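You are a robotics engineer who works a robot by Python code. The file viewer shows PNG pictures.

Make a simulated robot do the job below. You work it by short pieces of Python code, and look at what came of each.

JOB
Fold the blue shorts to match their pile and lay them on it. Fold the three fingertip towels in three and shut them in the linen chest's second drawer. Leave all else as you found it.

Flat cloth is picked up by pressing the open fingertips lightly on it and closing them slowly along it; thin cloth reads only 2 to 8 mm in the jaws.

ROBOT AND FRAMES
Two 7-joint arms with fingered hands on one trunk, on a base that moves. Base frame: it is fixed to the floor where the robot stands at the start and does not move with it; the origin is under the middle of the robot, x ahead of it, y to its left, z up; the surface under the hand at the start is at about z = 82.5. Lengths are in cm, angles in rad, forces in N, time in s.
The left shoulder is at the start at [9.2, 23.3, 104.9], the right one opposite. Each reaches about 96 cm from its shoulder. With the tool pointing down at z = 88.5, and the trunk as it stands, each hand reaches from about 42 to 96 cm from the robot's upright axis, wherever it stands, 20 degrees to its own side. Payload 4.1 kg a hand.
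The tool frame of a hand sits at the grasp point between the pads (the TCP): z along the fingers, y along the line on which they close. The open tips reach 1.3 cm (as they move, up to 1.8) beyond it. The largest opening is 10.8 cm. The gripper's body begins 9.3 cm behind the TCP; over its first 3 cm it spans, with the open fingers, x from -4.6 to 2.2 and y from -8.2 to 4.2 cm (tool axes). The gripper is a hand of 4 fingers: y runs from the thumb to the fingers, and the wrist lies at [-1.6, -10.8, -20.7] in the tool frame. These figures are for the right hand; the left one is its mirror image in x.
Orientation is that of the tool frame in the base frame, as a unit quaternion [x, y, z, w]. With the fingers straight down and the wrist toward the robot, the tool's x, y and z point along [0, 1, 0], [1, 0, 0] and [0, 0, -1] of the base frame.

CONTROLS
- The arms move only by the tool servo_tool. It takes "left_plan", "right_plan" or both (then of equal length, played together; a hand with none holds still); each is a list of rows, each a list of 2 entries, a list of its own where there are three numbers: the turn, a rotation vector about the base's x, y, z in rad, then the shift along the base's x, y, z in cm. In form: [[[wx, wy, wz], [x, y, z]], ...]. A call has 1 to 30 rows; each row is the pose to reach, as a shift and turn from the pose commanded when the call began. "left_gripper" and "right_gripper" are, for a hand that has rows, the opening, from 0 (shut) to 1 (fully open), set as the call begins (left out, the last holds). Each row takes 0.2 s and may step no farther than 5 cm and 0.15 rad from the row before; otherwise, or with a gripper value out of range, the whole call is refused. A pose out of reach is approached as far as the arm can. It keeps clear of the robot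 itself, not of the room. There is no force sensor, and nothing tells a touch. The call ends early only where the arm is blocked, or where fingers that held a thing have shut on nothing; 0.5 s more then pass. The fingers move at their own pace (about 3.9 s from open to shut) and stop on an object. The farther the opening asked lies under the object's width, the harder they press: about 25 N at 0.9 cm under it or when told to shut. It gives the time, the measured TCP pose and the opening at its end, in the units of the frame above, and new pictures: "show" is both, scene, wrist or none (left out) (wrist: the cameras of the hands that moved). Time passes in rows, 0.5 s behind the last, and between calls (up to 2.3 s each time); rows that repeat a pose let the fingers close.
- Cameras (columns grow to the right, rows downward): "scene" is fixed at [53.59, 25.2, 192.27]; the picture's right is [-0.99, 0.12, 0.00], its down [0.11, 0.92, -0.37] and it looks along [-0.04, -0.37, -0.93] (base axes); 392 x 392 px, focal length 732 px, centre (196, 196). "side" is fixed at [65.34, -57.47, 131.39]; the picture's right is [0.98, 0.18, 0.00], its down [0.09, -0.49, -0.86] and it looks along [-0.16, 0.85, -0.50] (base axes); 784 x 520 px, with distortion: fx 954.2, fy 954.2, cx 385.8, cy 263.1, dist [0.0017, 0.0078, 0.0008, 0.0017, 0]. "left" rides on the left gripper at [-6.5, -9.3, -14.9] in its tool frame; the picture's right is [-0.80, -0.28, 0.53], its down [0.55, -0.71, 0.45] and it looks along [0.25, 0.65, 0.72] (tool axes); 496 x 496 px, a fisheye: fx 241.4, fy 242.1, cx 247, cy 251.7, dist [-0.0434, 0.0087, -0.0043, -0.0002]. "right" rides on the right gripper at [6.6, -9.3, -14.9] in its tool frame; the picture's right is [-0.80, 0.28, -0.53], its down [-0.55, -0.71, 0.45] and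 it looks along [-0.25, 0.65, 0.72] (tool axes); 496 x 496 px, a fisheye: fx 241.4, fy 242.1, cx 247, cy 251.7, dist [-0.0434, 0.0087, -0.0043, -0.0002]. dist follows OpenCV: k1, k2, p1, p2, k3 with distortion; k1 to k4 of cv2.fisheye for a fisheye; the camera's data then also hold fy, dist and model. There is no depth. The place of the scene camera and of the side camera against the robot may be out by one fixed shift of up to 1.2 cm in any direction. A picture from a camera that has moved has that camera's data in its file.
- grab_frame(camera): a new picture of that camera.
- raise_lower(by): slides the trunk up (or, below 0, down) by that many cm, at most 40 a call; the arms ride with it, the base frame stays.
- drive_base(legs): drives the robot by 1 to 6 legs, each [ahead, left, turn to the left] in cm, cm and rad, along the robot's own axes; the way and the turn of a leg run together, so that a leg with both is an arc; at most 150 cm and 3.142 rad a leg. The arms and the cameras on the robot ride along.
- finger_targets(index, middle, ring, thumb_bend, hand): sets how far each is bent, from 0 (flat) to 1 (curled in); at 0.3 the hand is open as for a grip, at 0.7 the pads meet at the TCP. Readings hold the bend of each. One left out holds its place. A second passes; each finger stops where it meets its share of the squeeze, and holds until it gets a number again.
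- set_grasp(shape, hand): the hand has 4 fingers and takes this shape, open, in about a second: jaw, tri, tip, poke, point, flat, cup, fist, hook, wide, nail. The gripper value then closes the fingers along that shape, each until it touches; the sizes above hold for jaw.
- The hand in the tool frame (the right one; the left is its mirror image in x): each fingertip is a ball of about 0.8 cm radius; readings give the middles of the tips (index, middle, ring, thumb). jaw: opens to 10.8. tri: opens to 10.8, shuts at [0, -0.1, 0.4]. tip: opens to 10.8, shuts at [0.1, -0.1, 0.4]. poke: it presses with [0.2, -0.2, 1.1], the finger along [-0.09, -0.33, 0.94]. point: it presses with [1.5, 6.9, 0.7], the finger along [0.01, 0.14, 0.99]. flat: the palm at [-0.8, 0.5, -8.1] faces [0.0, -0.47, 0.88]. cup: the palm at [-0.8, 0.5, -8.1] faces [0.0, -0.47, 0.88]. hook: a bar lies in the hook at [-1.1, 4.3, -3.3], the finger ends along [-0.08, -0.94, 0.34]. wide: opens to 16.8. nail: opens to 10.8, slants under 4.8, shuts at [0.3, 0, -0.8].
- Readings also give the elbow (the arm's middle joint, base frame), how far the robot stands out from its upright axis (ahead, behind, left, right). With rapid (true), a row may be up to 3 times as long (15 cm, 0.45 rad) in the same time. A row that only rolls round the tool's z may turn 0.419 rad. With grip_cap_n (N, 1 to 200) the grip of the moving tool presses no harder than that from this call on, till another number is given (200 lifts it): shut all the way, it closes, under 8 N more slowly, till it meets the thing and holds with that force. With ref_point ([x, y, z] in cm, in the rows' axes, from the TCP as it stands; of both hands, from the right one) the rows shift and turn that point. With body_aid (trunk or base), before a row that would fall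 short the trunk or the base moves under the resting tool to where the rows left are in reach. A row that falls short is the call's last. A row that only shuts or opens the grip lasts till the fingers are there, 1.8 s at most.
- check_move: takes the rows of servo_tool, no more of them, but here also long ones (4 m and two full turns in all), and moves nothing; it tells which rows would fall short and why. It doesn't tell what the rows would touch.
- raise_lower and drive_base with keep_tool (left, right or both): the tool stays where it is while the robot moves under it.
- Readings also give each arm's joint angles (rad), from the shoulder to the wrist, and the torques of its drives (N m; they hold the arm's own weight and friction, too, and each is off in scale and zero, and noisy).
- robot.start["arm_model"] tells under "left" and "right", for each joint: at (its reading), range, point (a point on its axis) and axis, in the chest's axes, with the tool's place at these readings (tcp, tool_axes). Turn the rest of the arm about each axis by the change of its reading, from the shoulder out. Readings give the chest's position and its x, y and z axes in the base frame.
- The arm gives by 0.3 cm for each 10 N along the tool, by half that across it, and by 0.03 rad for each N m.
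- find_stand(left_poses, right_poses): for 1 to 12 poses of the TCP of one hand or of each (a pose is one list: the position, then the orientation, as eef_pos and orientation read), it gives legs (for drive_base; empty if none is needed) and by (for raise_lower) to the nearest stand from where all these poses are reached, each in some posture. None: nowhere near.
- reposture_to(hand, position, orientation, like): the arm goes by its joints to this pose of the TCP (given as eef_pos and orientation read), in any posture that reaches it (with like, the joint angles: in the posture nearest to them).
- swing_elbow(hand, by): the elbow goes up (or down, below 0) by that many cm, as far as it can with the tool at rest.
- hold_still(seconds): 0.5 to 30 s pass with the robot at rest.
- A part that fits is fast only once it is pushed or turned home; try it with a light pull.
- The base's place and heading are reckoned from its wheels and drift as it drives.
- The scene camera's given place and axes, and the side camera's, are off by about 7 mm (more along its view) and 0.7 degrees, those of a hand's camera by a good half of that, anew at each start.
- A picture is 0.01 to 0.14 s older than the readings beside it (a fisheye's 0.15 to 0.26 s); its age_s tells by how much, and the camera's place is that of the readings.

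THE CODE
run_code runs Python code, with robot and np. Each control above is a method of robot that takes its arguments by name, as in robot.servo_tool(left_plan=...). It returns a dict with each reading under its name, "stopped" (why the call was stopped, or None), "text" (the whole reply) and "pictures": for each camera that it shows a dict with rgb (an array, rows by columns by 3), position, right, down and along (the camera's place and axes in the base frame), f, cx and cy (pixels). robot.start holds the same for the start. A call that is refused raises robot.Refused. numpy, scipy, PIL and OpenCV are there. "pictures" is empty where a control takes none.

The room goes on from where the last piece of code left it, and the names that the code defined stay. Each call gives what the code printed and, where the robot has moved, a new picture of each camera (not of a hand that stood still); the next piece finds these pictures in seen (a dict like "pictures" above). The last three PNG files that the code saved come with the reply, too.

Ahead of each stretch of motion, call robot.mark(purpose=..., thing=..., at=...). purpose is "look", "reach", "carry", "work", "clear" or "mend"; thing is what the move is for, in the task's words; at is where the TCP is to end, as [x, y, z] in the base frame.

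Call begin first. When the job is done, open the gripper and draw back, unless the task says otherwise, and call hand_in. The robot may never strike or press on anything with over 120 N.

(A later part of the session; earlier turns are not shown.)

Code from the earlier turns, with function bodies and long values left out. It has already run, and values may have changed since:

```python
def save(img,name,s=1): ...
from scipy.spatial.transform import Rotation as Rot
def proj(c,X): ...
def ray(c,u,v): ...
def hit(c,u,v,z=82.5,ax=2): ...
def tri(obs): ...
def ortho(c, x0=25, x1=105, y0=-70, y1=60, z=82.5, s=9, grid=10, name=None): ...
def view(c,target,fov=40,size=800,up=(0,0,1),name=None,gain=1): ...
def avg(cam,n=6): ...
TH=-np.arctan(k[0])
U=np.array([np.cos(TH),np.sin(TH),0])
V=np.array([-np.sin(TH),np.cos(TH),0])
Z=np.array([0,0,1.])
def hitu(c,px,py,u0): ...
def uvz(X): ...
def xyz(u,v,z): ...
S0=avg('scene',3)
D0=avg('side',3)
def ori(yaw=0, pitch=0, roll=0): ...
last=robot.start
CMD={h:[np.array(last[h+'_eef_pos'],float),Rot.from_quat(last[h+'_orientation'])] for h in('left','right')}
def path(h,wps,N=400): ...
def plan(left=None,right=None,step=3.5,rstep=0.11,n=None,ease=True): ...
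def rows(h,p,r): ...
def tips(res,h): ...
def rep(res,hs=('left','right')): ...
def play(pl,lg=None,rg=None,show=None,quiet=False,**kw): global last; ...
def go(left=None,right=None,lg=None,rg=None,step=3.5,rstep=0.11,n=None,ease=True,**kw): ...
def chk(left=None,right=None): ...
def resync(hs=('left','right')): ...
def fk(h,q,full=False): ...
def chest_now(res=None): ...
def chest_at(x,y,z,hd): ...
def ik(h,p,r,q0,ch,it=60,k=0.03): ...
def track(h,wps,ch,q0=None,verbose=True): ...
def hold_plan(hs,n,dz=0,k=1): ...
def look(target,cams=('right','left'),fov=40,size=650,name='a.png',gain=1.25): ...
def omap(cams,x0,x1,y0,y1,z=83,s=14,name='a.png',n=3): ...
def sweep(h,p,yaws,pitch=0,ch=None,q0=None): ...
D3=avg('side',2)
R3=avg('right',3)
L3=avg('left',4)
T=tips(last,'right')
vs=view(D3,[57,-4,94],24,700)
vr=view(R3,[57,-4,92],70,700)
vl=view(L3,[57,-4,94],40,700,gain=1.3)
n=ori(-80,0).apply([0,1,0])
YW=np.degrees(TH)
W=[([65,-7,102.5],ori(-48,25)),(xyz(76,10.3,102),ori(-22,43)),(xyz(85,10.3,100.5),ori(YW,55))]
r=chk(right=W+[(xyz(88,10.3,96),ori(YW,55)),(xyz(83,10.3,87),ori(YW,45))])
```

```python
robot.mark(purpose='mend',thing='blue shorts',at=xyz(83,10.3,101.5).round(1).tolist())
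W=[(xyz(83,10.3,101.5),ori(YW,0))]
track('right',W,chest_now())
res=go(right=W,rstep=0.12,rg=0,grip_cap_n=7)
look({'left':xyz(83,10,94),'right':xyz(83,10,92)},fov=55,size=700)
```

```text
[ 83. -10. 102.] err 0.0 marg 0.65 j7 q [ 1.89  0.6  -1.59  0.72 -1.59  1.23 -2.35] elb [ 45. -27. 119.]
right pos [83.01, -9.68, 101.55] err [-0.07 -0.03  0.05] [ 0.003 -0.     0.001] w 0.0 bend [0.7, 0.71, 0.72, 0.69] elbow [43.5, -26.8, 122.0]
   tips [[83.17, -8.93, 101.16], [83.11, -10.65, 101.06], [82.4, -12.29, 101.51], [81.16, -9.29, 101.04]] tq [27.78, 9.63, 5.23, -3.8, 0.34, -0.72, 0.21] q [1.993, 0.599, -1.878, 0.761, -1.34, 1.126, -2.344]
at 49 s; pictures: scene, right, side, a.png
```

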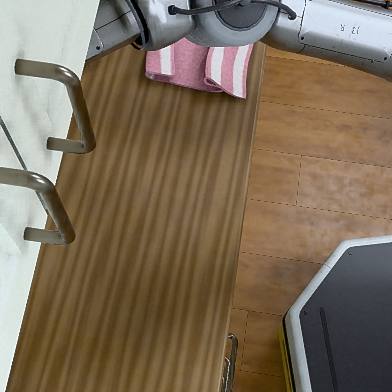

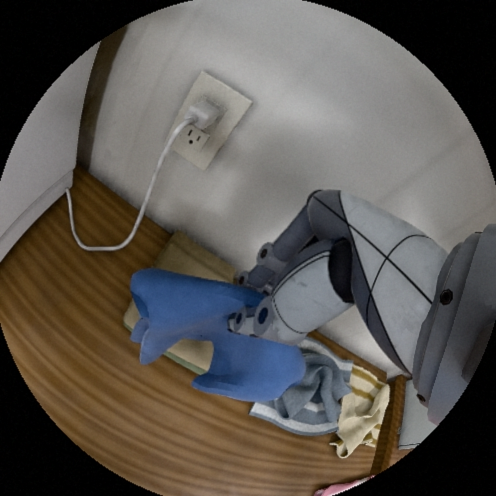

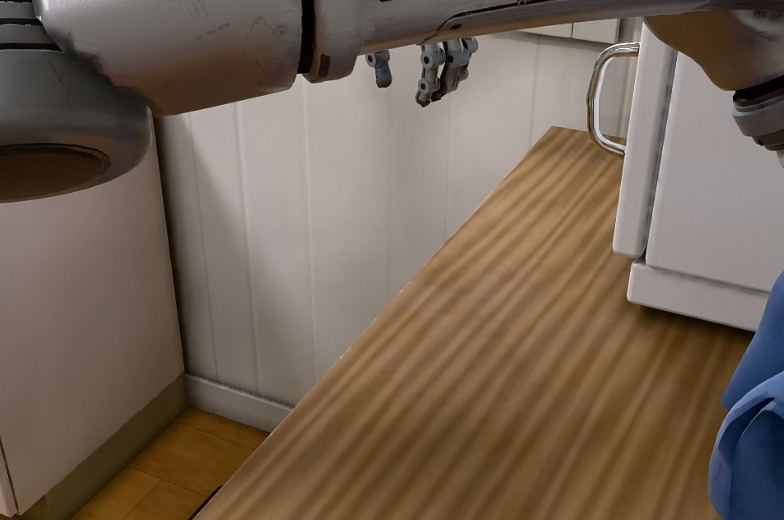

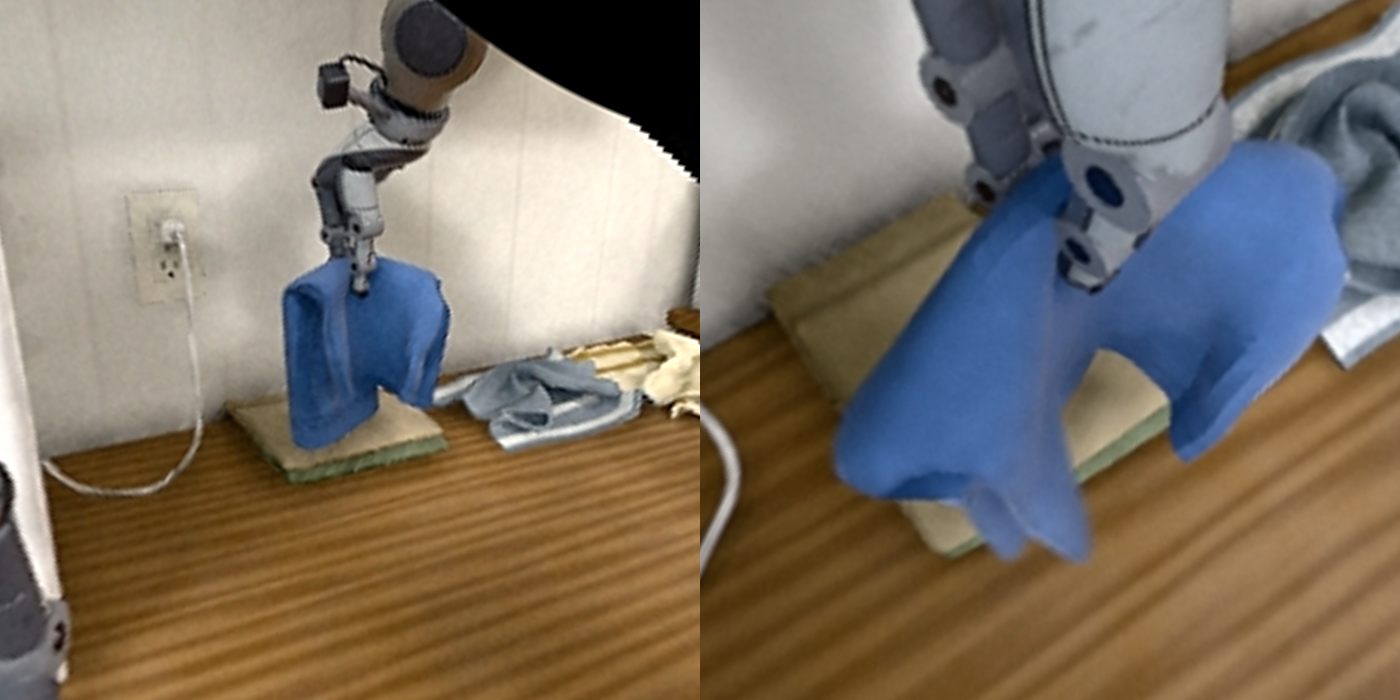

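```python
W=[(xyz(75,10.3,100.5),ori(YW,-18))]
track('right',W+[(xyz(69,10.3,92.5),ori(YW,-12)),(xyz(58,10.3,86.3),ori(YW,12))],chest_now())
res=go(right=W,step=2.2,rstep=0.09)
look({'left':xyz(75,10,93),'right':xyz(75,10,92),'side':xyz(75,10,92)},fov=55,size=520)
```

```text
[ 75.  -8. 100.] err 0.0 marg 0.54 j6 q [ 1.89  0.62 -1.57  0.77 -1.39  1.47 -2.38] elb [ 45. -28. 119.]
   [69. -6. 92.] err 0.0 marg 0.70 j6 q [ 1.84  0.75 -1.6   1.28 -1.56  1.31 -1.98] elb [ 44. -33. 119.]
   [59. -4. 86.] err 0.0 marg 0.57 j4 q [ 2.    0.68 -1.78  1.94 -2.06  1.36 -1.11] elb [ 43. -29. 123.]
right pos [75.2, -7.8, 100.6] err [-0.11 -0.04  0.1 ] [-0.007 -0.004  0.   ] w 0.0 bend [0.7, 0.71, 0.72, 0.69] elbow [43.4, -27.8, 122.0]
   tips [[75.37, -6.9, 100.24], [75.14, -8.74, 100.04], [74.58, -10.41, 100.58], [73.29, -7.43, 100.61]] tq [26.44, 8.53, 6.11, -3.5, 0.86, -0.33, 0.11] q [1.983, 0.628, -1.81, 0.817, -1.187, 1.374, -2.377]
at 52 s; pictures: scene, right, side, a.png
```

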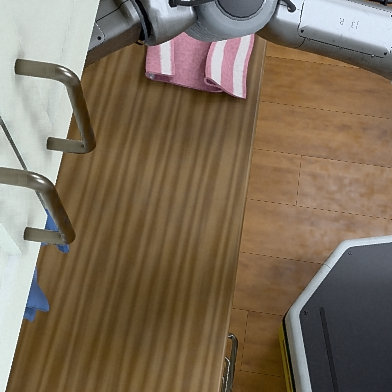

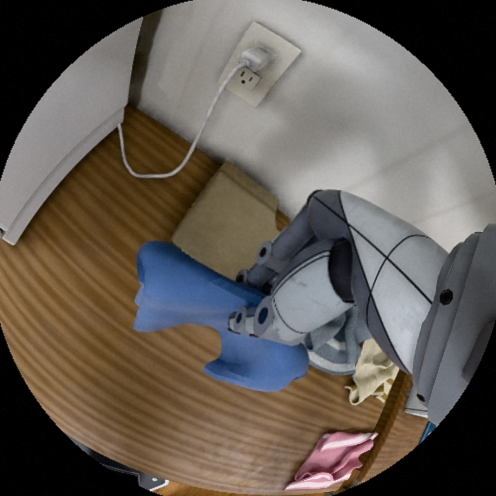

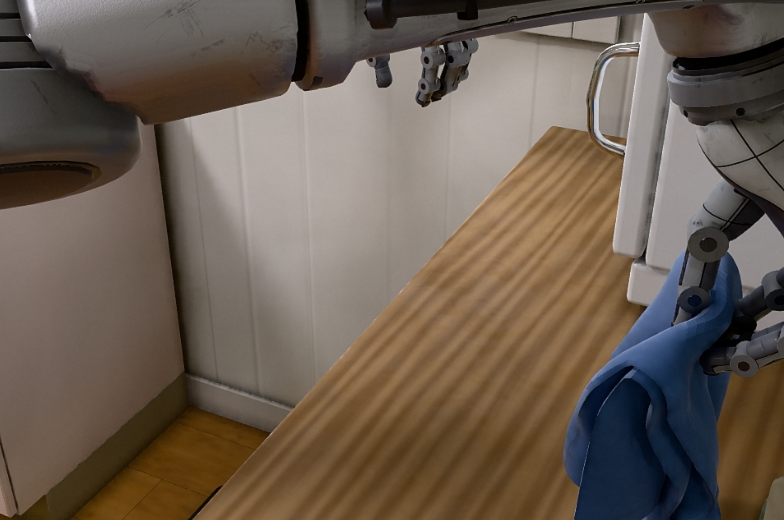

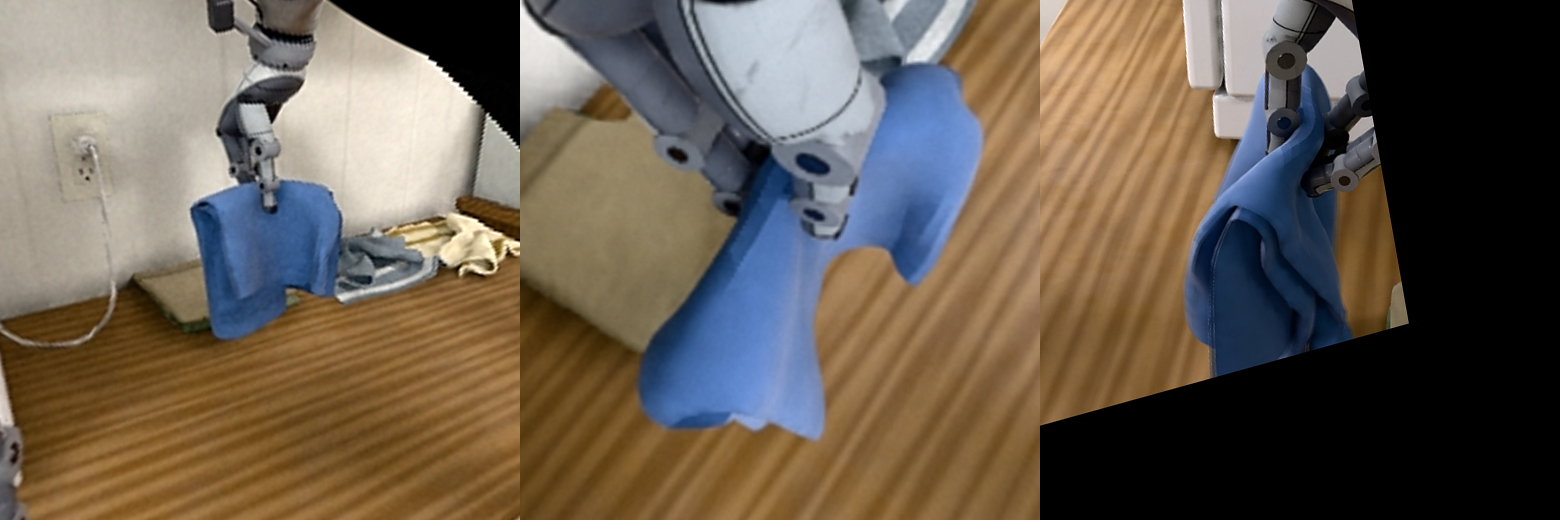

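```python
last=robot.finger_targets(hand='right',ring=0.58)
rep(last,['right'])
look({'left':xyz(75,10,93),'right':xyz(75,10,92),'side':xyz(75,10,92)},fov=55,size=520)
```

```text
right pos [75.23, -7.76, 100.59] err [-0.08 -0.    0.09] [-0.007 -0.005  0.002] w 0.66 bend [0.7, 0.71, 0.7, 0.69] elbow [43.5, -27.8, 121.9]
   tips [[75.4, -6.86, 100.23], [75.17, -8.7, 100.03], [75.4, -10.55, 100.31], [73.32, -7.39, 100.6]] tq [27.22, 9.17, 5.88, -3.59, 0.76, -0.41, 0.14] q [1.981, 0.625, -1.81, 0.813, -1.187, 1.374, -2.379]
at 56 s; pictures: scene, right, side, a.png
```

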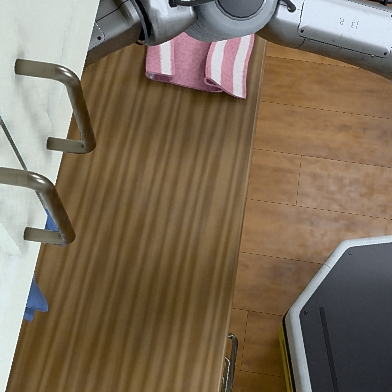

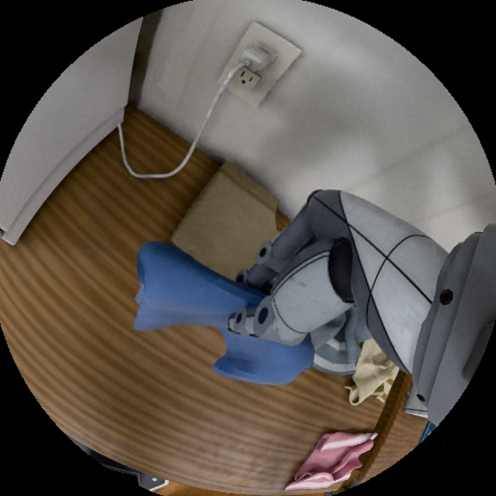

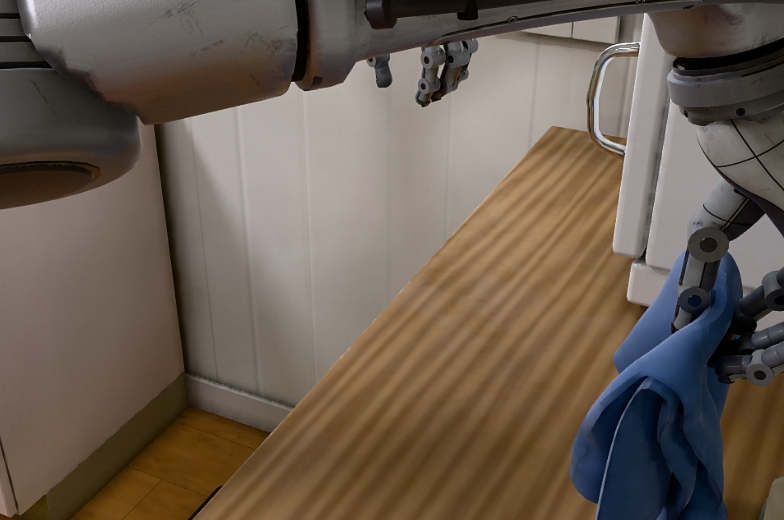

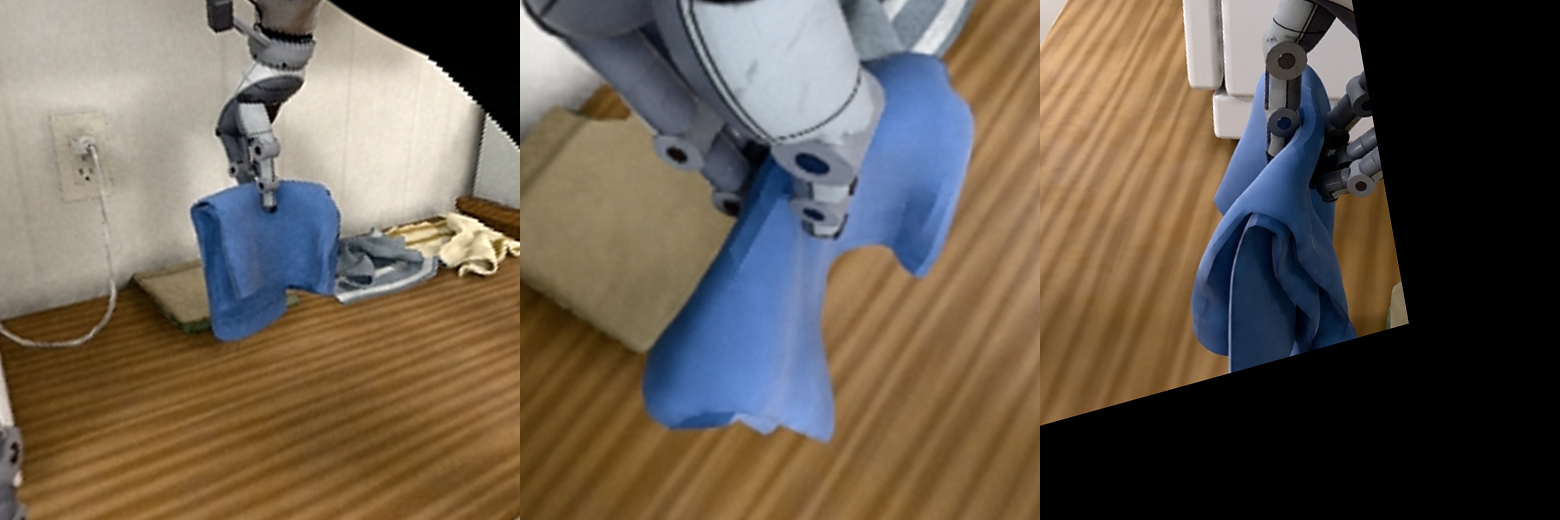

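```python
robot.mark(purpose='carry',thing='blue shorts',at=xyz(57.5,13,86.3).round(1).tolist())
W=[(xyz(73.5,10.0,97),ori(YW,-18)),(xyz(69,10.3,92.3),ori(YW,-15)),(xyz(63,12,88.6),ori(YW,-6)),(xyz(57.5,13,86.4),ori(YW,8))]
res=go(right=W,step=1.8,rstep=0.08)
def omapu(cams,u0,u1,v0,v1,z=83,s=14,name='a.png',n=3,gain=1.15):
    ims=[]
    for c in cams:
        c=avg(c,n) if isinstance(c,str) else c
        M=np.array([U,V,Z]); c2=dict(c)
        for k in('position','right','down','along'): c2[k]=M@c[k]
        c2['rgb']=np.clip(c['rgb']*gain,0,255)
        ims.append(ortho(c2,u0,u1,v0,v1,z=z,s=s,grid=5))
    save(np.hstack(ims) if len(ims)<4 else np.vstack([np.hstack(ims[:2]),np.hstack(ims[2:])]),name)
omapu(['left','right','scene','side'],45,82,-6,32,z=83.5,s=16)
```

```text
right pos [58.82, -1.01, 86.46] err [-0.12 -0.02  0.06] [-0.001  0.002 -0.001] w 0.66 bend [0.7, 0.71, 0.57, 0.69] elbow [40.1, -23.4, 128.2]
   tips [[59.14, -0.14, 86.12], [58.97, -1.98, 85.95], [60.55, -4.28, 86.84], [57.14, -0.67, 85.85]] tq [19.71, 9.64, 5.54, -2.97, -0.24, 0.34, 0.15] q [2.199, 0.559, -2.004, 1.848, -1.845, 1.119, -1.086]
at 60 s; pictures: scene, right, side, a.png
```

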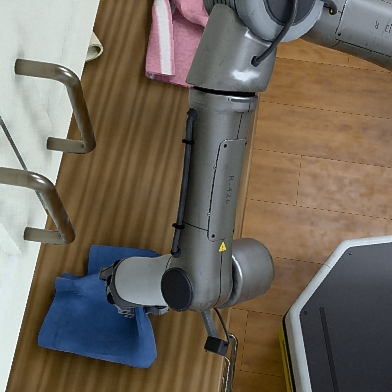

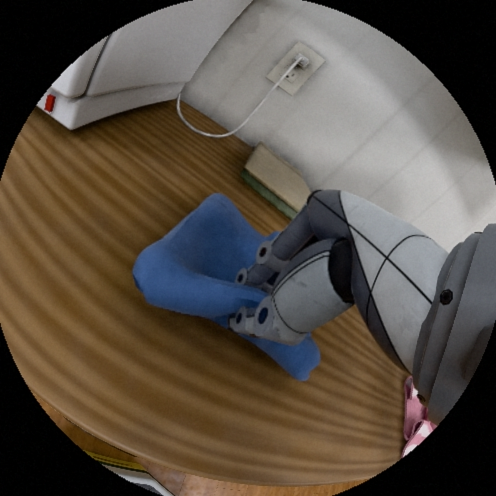

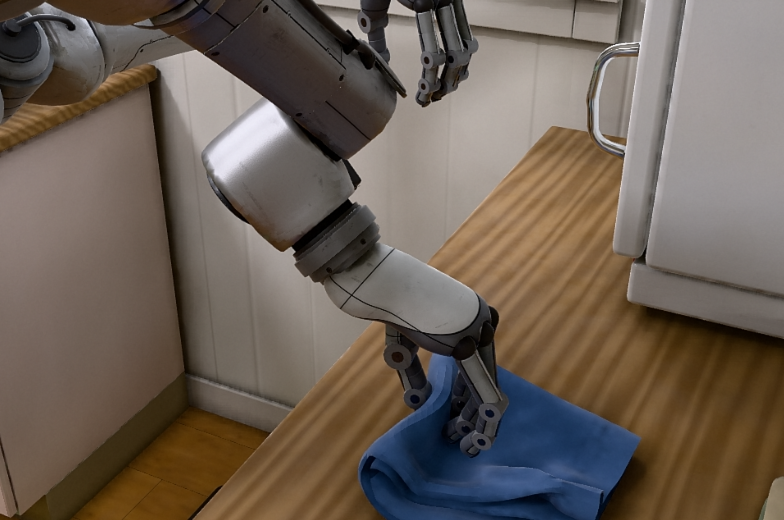

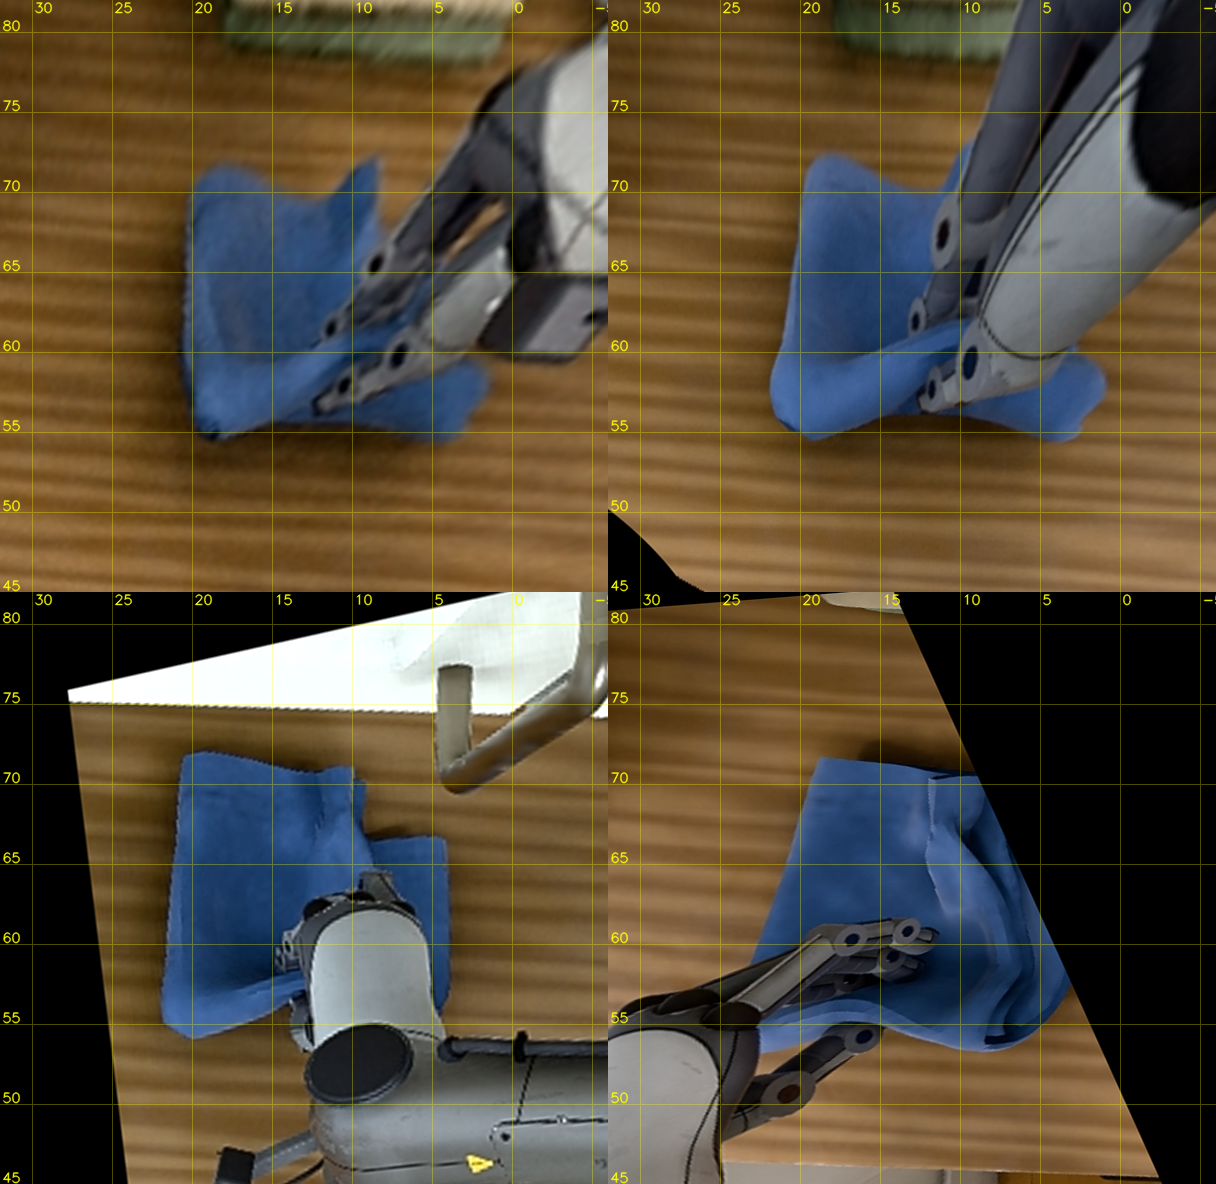

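```python
from scipy.optimize import least_squares
def calib(c,X,uv):
    X=np.array(X,float);uv=np.array(uv,float)
    def mk(p):
        c2=dict(c); r=Rot.from_rotvec(p[3:]); c2['position']=c['position']+p[:3]
        for k in('right','down','along'): c2[k]=r.apply(c[k])
        return c2
    f=lambda p: np.r_[(proj(mk(p),X)-uv).ravel()/2,p[:3]/1.0,p[3:]/0.012]
    s=least_squares(f,np.zeros(6)); print(s.x.round(3),(proj(mk(s.x),X)-uv).round(1).tolist()); return s.x
CAL={}
CAL['scene']=calib(S0,[[48.2,-16.2,83],[62.8,0.4,83],[36.9,-35.8,83],[44.04-0.2438*50,-50,82.5]],[(508/2.6,547/2.6),(285/2.6,842/2.6),(640/2.6,256/2.6),(268.5,24)][:4])
CAL['side']=calib(D0,[[84.3,9.4,83],[67.0,11.3,83],[61.6,12.4,83],[62.8,0.4,83],[57.8,-4.06,100.68],[55.52,-4.56,100.61]],[(773,403),(561,371),(500,357),(502,452),(439,273),(400,275)])
def fix(c,k):
    if k not in CAL: return c
    p=CAL[k]; c2=dict(c); r=Rot.from_rotvec(p[3:]); c2['position']=c['position']+p[:3]
    for a in('right','down','along'): c2[a]=r.apply(c[a])
    return c2
_avg=avg
def avg(cam,n=6): return fix(_avg(cam,n),cam)
C={k:avg(k,3) for k in('left','right','scene','side')}
t=xyz(60,12,85)
VV={'left':view(C['left'],t,32,650,gain=1.3),'right':view(C['right'],t,75,650,gain=1.3),'scene':view(C['scene'],t,15,650,up=U,gain=1.2),'side':view(C['side'],t,24,650,gain=1.2)}
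def quad(VV,name='a.png'):
    ims=[v['rgb'] for v in VV.values()]
    save(np.vstack([np.hstack(ims[:2]),np.hstack(ims[2:])]) if len(ims)==4 else np.hstack(ims),name)
quad(VV)
```

```text
[-0.472 -0.496 -0.345 -0.002  0.005  0.008] [[-0.3, 0.3], [0.7, -0.3], [2.5, -1.9], [-2.8, 1.7]]
[-1.29  -0.004  0.66   0.008  0.006 -0.009] [[1.6, 2.6], [-0.3, -0.2], [-1.0, 0.4], [1.3, -4.3], [-2.4, 0.7], [0.8, 0.5]]
at 60 s; pictures: a.png
```

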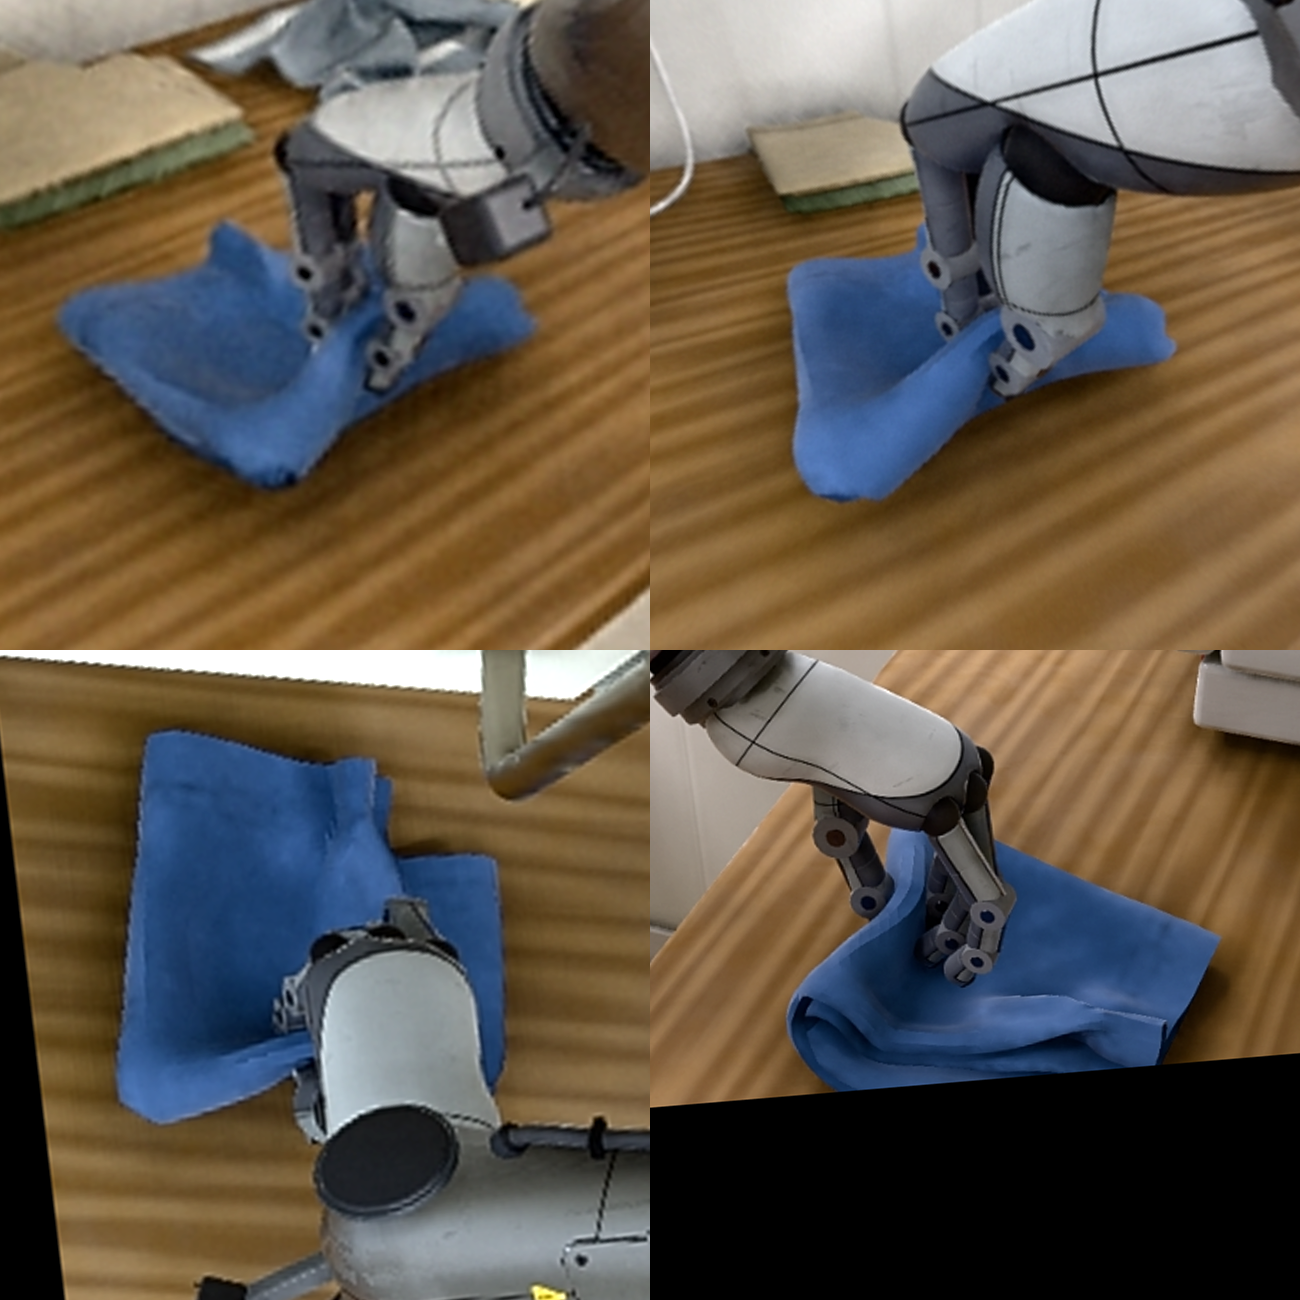

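```python
def t3(**k):
    X,r=tri([(VV[c],*p) for c,p in k.items()]); return uvz(X).round(1),r
print('left corner',t3(left=(283,486),right=(845-650,499),scene=(163,1122-650)))
print('left corner top',t3(left=(225,440),right=(800-650,455),scene=(120,1095-650)))
print('right corner',t3(left=(535,322),right=(1175-650,350),side=(790-650,1020-650)))
print('right corner top',t3(left=(505,283),right=(1150-650,298),side=(800-650,992-650)))
print('waist left',t3(left=(62,315),right=(792-650,275),scene=(152,735-650),side=(1220-650,937-650)))
print('waist peak',t3(left=(222,222),scene=(375,759-650),side=(1165-650,1020-650)))
CAL['scene']=calib(S0,[[48.2,-16.2,83],[62.8,0.4,83],[36.9,-35.8,83]],[(508/2.6,547/2.6),(285/2.6,842/2.6),(640/2.6,256/2.6)])
def spheres(h,p,r):
    m=1 if h=='right' else -1
    S=[((6.6*m,-9.3,-14.9),2.6),((3*m,-9.5,-16),1.5),((-1.6*m,-10.8,-20.7),6.5),((-1.6*m,-7.5,-16.3),4.6),((-1.3*m,-3,-12),3.8),((-1.2*m,1.5,-9.5),3.6),((0,-3.5,-6),2.2),((0.9*m,2.5,-4),1.2),((0.9*m,1,0),1.0),((0,-1,0),1.0)]
    return [(np.array(p)+r.apply(s),q) for s,q in S]
def gap(pl,rl,pr,rr):
    return min(np.linalg.norm(a-b)-x-y for a,x in spheres('left',pl,rl) for b,y in spheres('right',pr,rr))
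for yaw,pitch,roll in [(YW,15,-35),(YW-15,15,-30),(YW-20,20,-25),(YW-30,20,-15),(YW-20,30,-20)]:
    p=xyz(56.8,18.8,86.5); r=ori(yaw,pitch,roll)
    q,err,marg,pts=ik('left',p,r,[1.8,0.9,-1.6,2,-2,1,-2],chest_now(),80)
    print(round(yaw),pitch,roll,'wrist',uvz(p+r.apply([1.6,-10.8,-20.7])).round(1),'gap %.1f'%gap(p,r,*CMD['right']),'err %.1f'%err,marg.min().round(2),marg.argmin()+1,q.round(2))
```

```text
left corner (array([53.4, 20. , 85.7]), array([0.45, 0.57, 0.63]))
left corner top (array([54.6, 21.5, 87.7]), array([0.3 , 0.48, 0.37]))
right corner (array([53.2,  5.6, 85.9]), array([0.18, 0.17, 0.03]))
right corner top (array([54.5,  6. , 87.7]), array([0.41, 0.62, 0.71]))
waist left (array([70.6, 19.5, 83.8]), array([0.25, 0.26, 0.31, 0.17]))
waist peak (array([69.5, 10.3, 85.8]), array([0.4 , 0.46, 0.27]))
[-0.269 -0.059  0.147 -0.004  0.006  0.002] [[-1.3, 0.8], [0.9, 0.0], [0.5, -1.0]]
-14 15 -35 wrist [41.  30.  99.7] gap -2.8 err 0.0 0.47 4 [ 1.1   1.07 -0.95  2.05 -2.26  0.81 -1.68]
-29 15 -30 wrist [ 44.1  32.5 100.6] gap -1.9 err 0.0 0.62 4 [ 1.48  1.15 -1.49  1.9  -1.85  0.36 -2.07]
-34 20 -25 wrist [ 43.4  32.3 100.1] gap -1.2 err 0.0 0.58 4 [ 1.45  1.15 -1.44  1.93 -2.    0.37 -2.05]
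-44 20 -15 wrist [ 44.7  32.3 101.3] gap -0.6 err 0.0 0.5 7 [ 1.68  1.13 -1.76  1.87 -1.68  0.18 -2.5 ]
-34 30 -20 wrist [40.3 31.  97.7] gap 1.1 err 0.0 0.45 4 [ 0.99  1.06 -0.87  2.07 -2.34  0.66 -2.07]
at 60 s; pictures: none, as the robot has not moved
```

```python
rl=ori(YW-20,33,-20); pg=xyz(56.1,18.7,86.1); zt=rl.apply([0,0,1])
W=[(xyz(49,31,96),ori(YW-19,20,-13)),(pg-5*zt,rl)]
r=chk(left=W+[(pg,rl)])
print(gap(pg,rl,*CMD['right']))
if 'short' not in r['text']:
    robot.mark(purpose='reach',thing='blue shorts',at=pg.round(1).tolist())
    res=go(left=W,lg=0.45,step=3)
    C={k:avg(k,3) for k in('left','right','scene','side')}
    t=xyz(56,19,87)
    VV={'left':view(C['left'],t,55,650,gain=1.3),'right':view(C['right'],t,60,650,gain=1.3),'scene':view(C['scene'],t,15,650,up=U,gain=1.2),'side':view(C['side'],t,20,650,gain=1.2)}
    quad(VV)
```

```text
every row is in reach
left fingertips at the last pose, as now bent (base frame): [[61.1, 3.0, 87.7], [62.0, 4.5, 87.0], [62.8, 6.0, 86.8], [56.7, 5.9, 84.2]]
2.317926398519993
left pos [57.48, 7.49, 90.06] err [ 0.02 -0.09  0.02] [ 0.002 -0.002 -0.002] w 4.79 bend [0.52, 0.52, 0.52, 0.52] elbow [29.9, 46.8, 81.2]
   tips [[59.7, 5.7, 91.69], [60.72, 7.03, 91.08], [61.55, 8.65, 90.78], [55.16, 8.53, 88.09]] tq [13.38, 9.23, 7.78, 1.64, 0.74, -0.84, 0.06] q [0.576, 0.735, -0.213, 2.15, -2.204, 1.052, -2.588]
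at 63 s; pictures: scene, left, side, a.png
```

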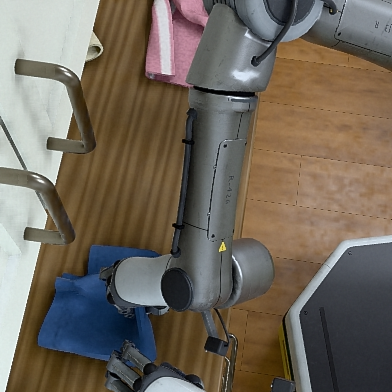

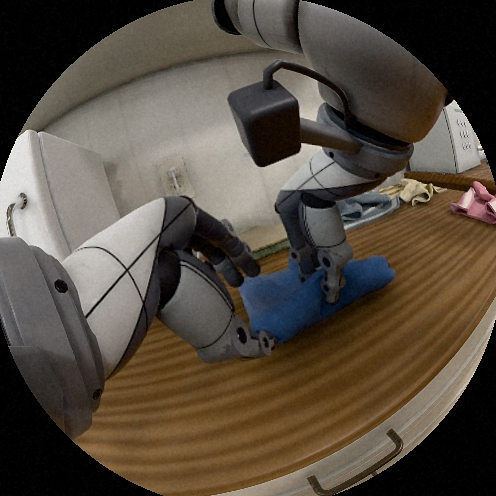

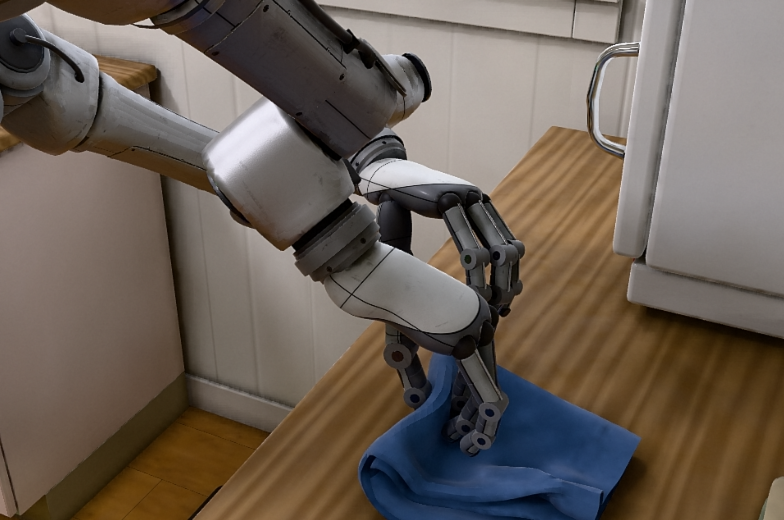

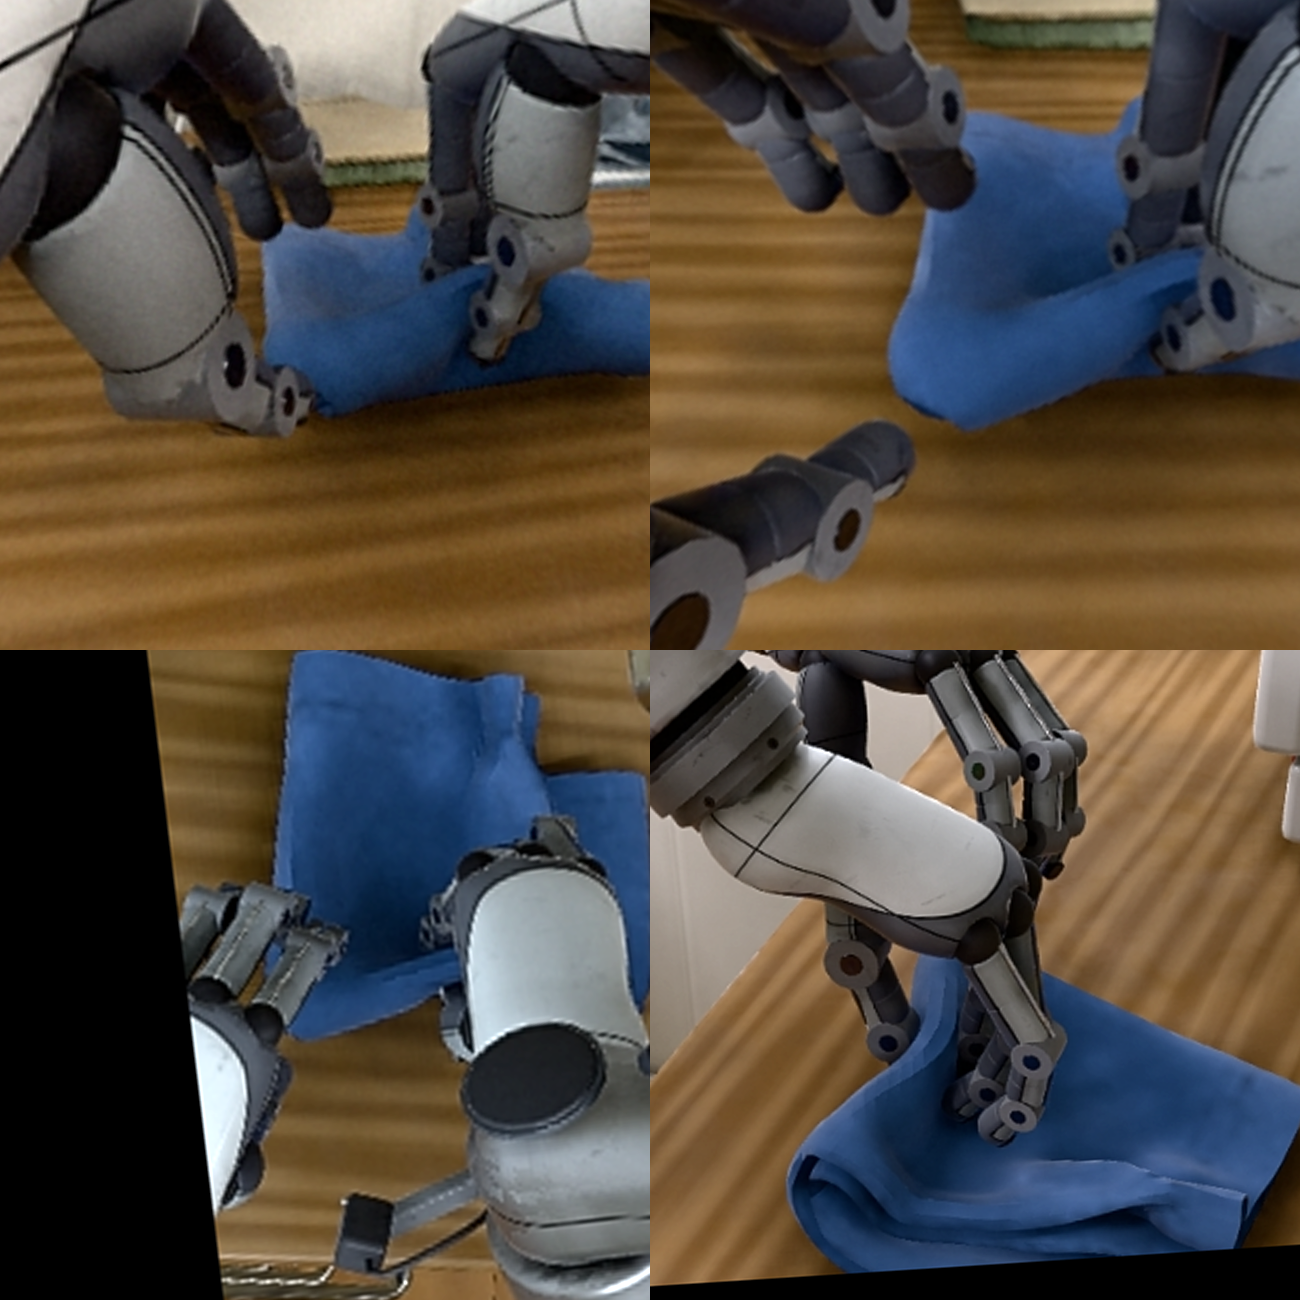

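```python
last=robot.swing_elbow(hand='left',by=26); rep(last,['left'])
pg=xyz(56.1,18.6,85.75)
res=go(left=[(pg+xyz(-1.9,0.9,0.9),rl),(pg,rl)],step=1.4)
look({'left':pg,'right':pg},fov=55,size=650)
```

```text
left pos [57.47, 7.57, 90.07] err [ 0.01 -0.01  0.03] [ 0.001 -0.    -0.002] w 4.79 bend [0.52, 0.52, 0.52, 0.52] elbow [32.0, 54.2, 106.79]
   tips [[59.69, 5.78, 91.69], [60.71, 7.11, 91.09], [61.54, 8.72, 90.78], [55.15, 8.61, 88.1]] tq [14.74, 8.24, 10.09, -1.16, -0.05, -0.4, 0.05] q [1.237, 1.274, -1.117, 2.224, -2.505, 0.571, -1.688]
left pos [58.93, 4.68, 85.8] err [ 0.02 -0.1   0.05] [ 0.002 -0.002 -0.002] w 4.79 bend [0.52, 0.52, 0.52, 0.52] elbow [34.9, 51.9, 102.31]
   tips [[61.15, 2.89, 87.43], [62.17, 4.22, 86.82], [63.0, 5.84, 86.52], [56.61, 5.72, 83.83]] tq [15.49, 8.03, 10.16, -0.44, -0.13, -0.33, 0.09] q [1.154, 1.138, -1.103, 2.171, -2.632, 0.623, -1.676]
at 66 s; pictures: scene, left, side, a.png
```

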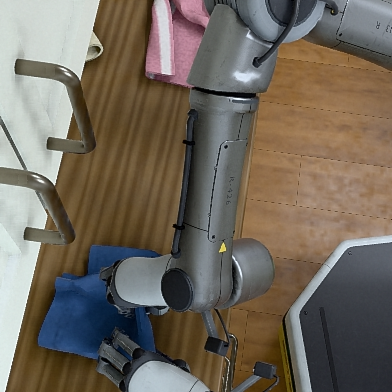

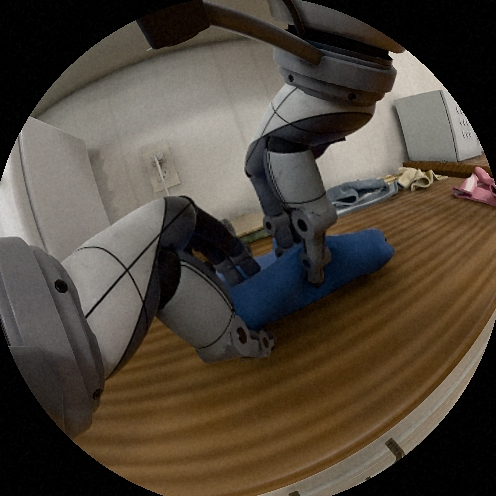

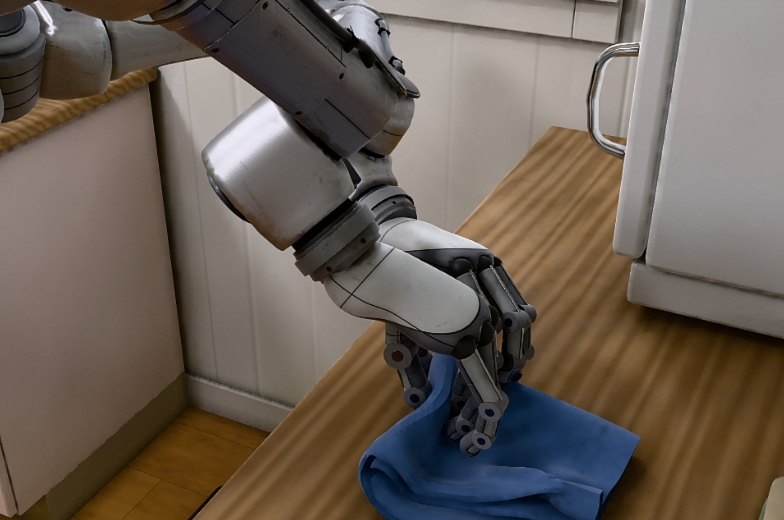

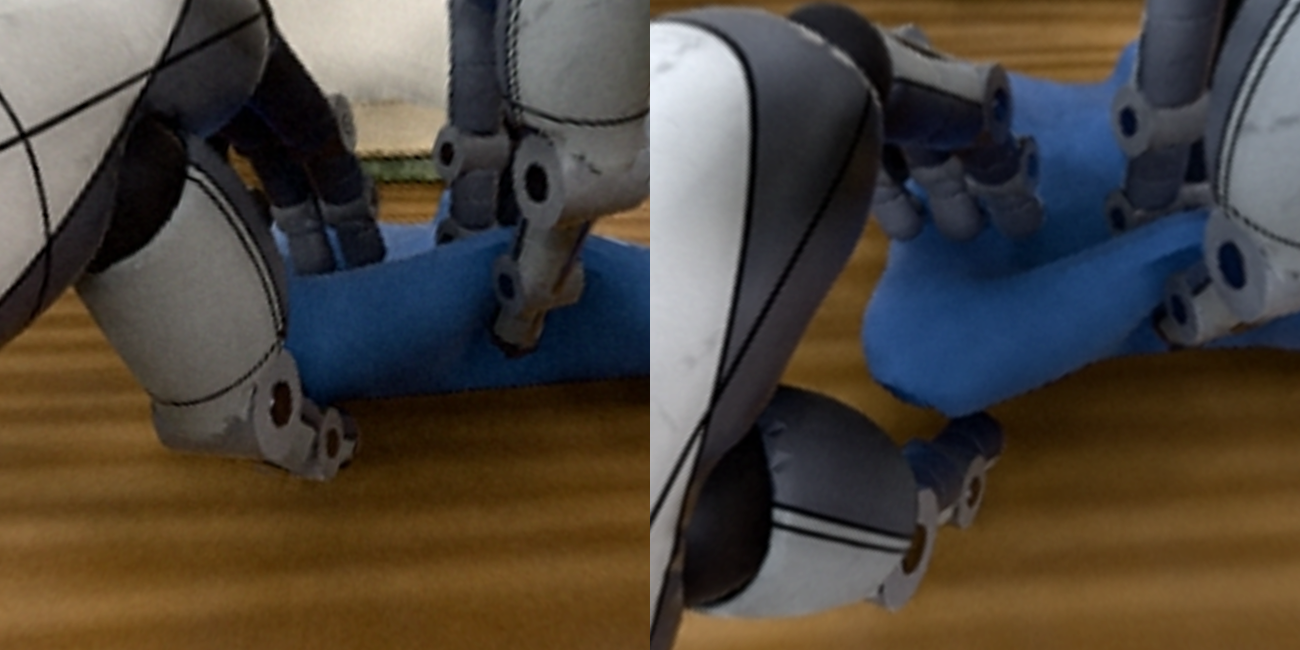

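```python
pg=xyz(57.0,18.4,85.4)
pl=plan(left=[(pg,rl)],n=4,ease=False); p,r=pl['left']
pl={'left':(np.vstack([p,[p[-1]]*5]),Rot.concatenate([r]+[r[3]]*5))}
res=play(pl,lg=0,grip_cap_n=10)
look({'left':pg,'right':pg},fov=55,size=650)
```

```text
left pos [59.77, 4.29, 85.45] err [ 0.03 -0.08  0.05] [ 0.002 -0.002 -0.002] w 0.0 bend [0.69, 0.7, 0.71, 0.69] elbow [35.4, 51.4, 102.0]
   tips [[59.67, 3.15, 85.53], [60.74, 4.51, 84.86], [61.37, 6.29, 84.66], [58.6, 4.59, 84.16]] tq [15.29, 8.38, 9.53, -0.18, -0.01, -0.27, 0.07] q [1.155, 1.119, -1.11, 2.142, -2.635, 0.613, -1.684]
at 68 s; pictures: scene, left, side, a.png
```

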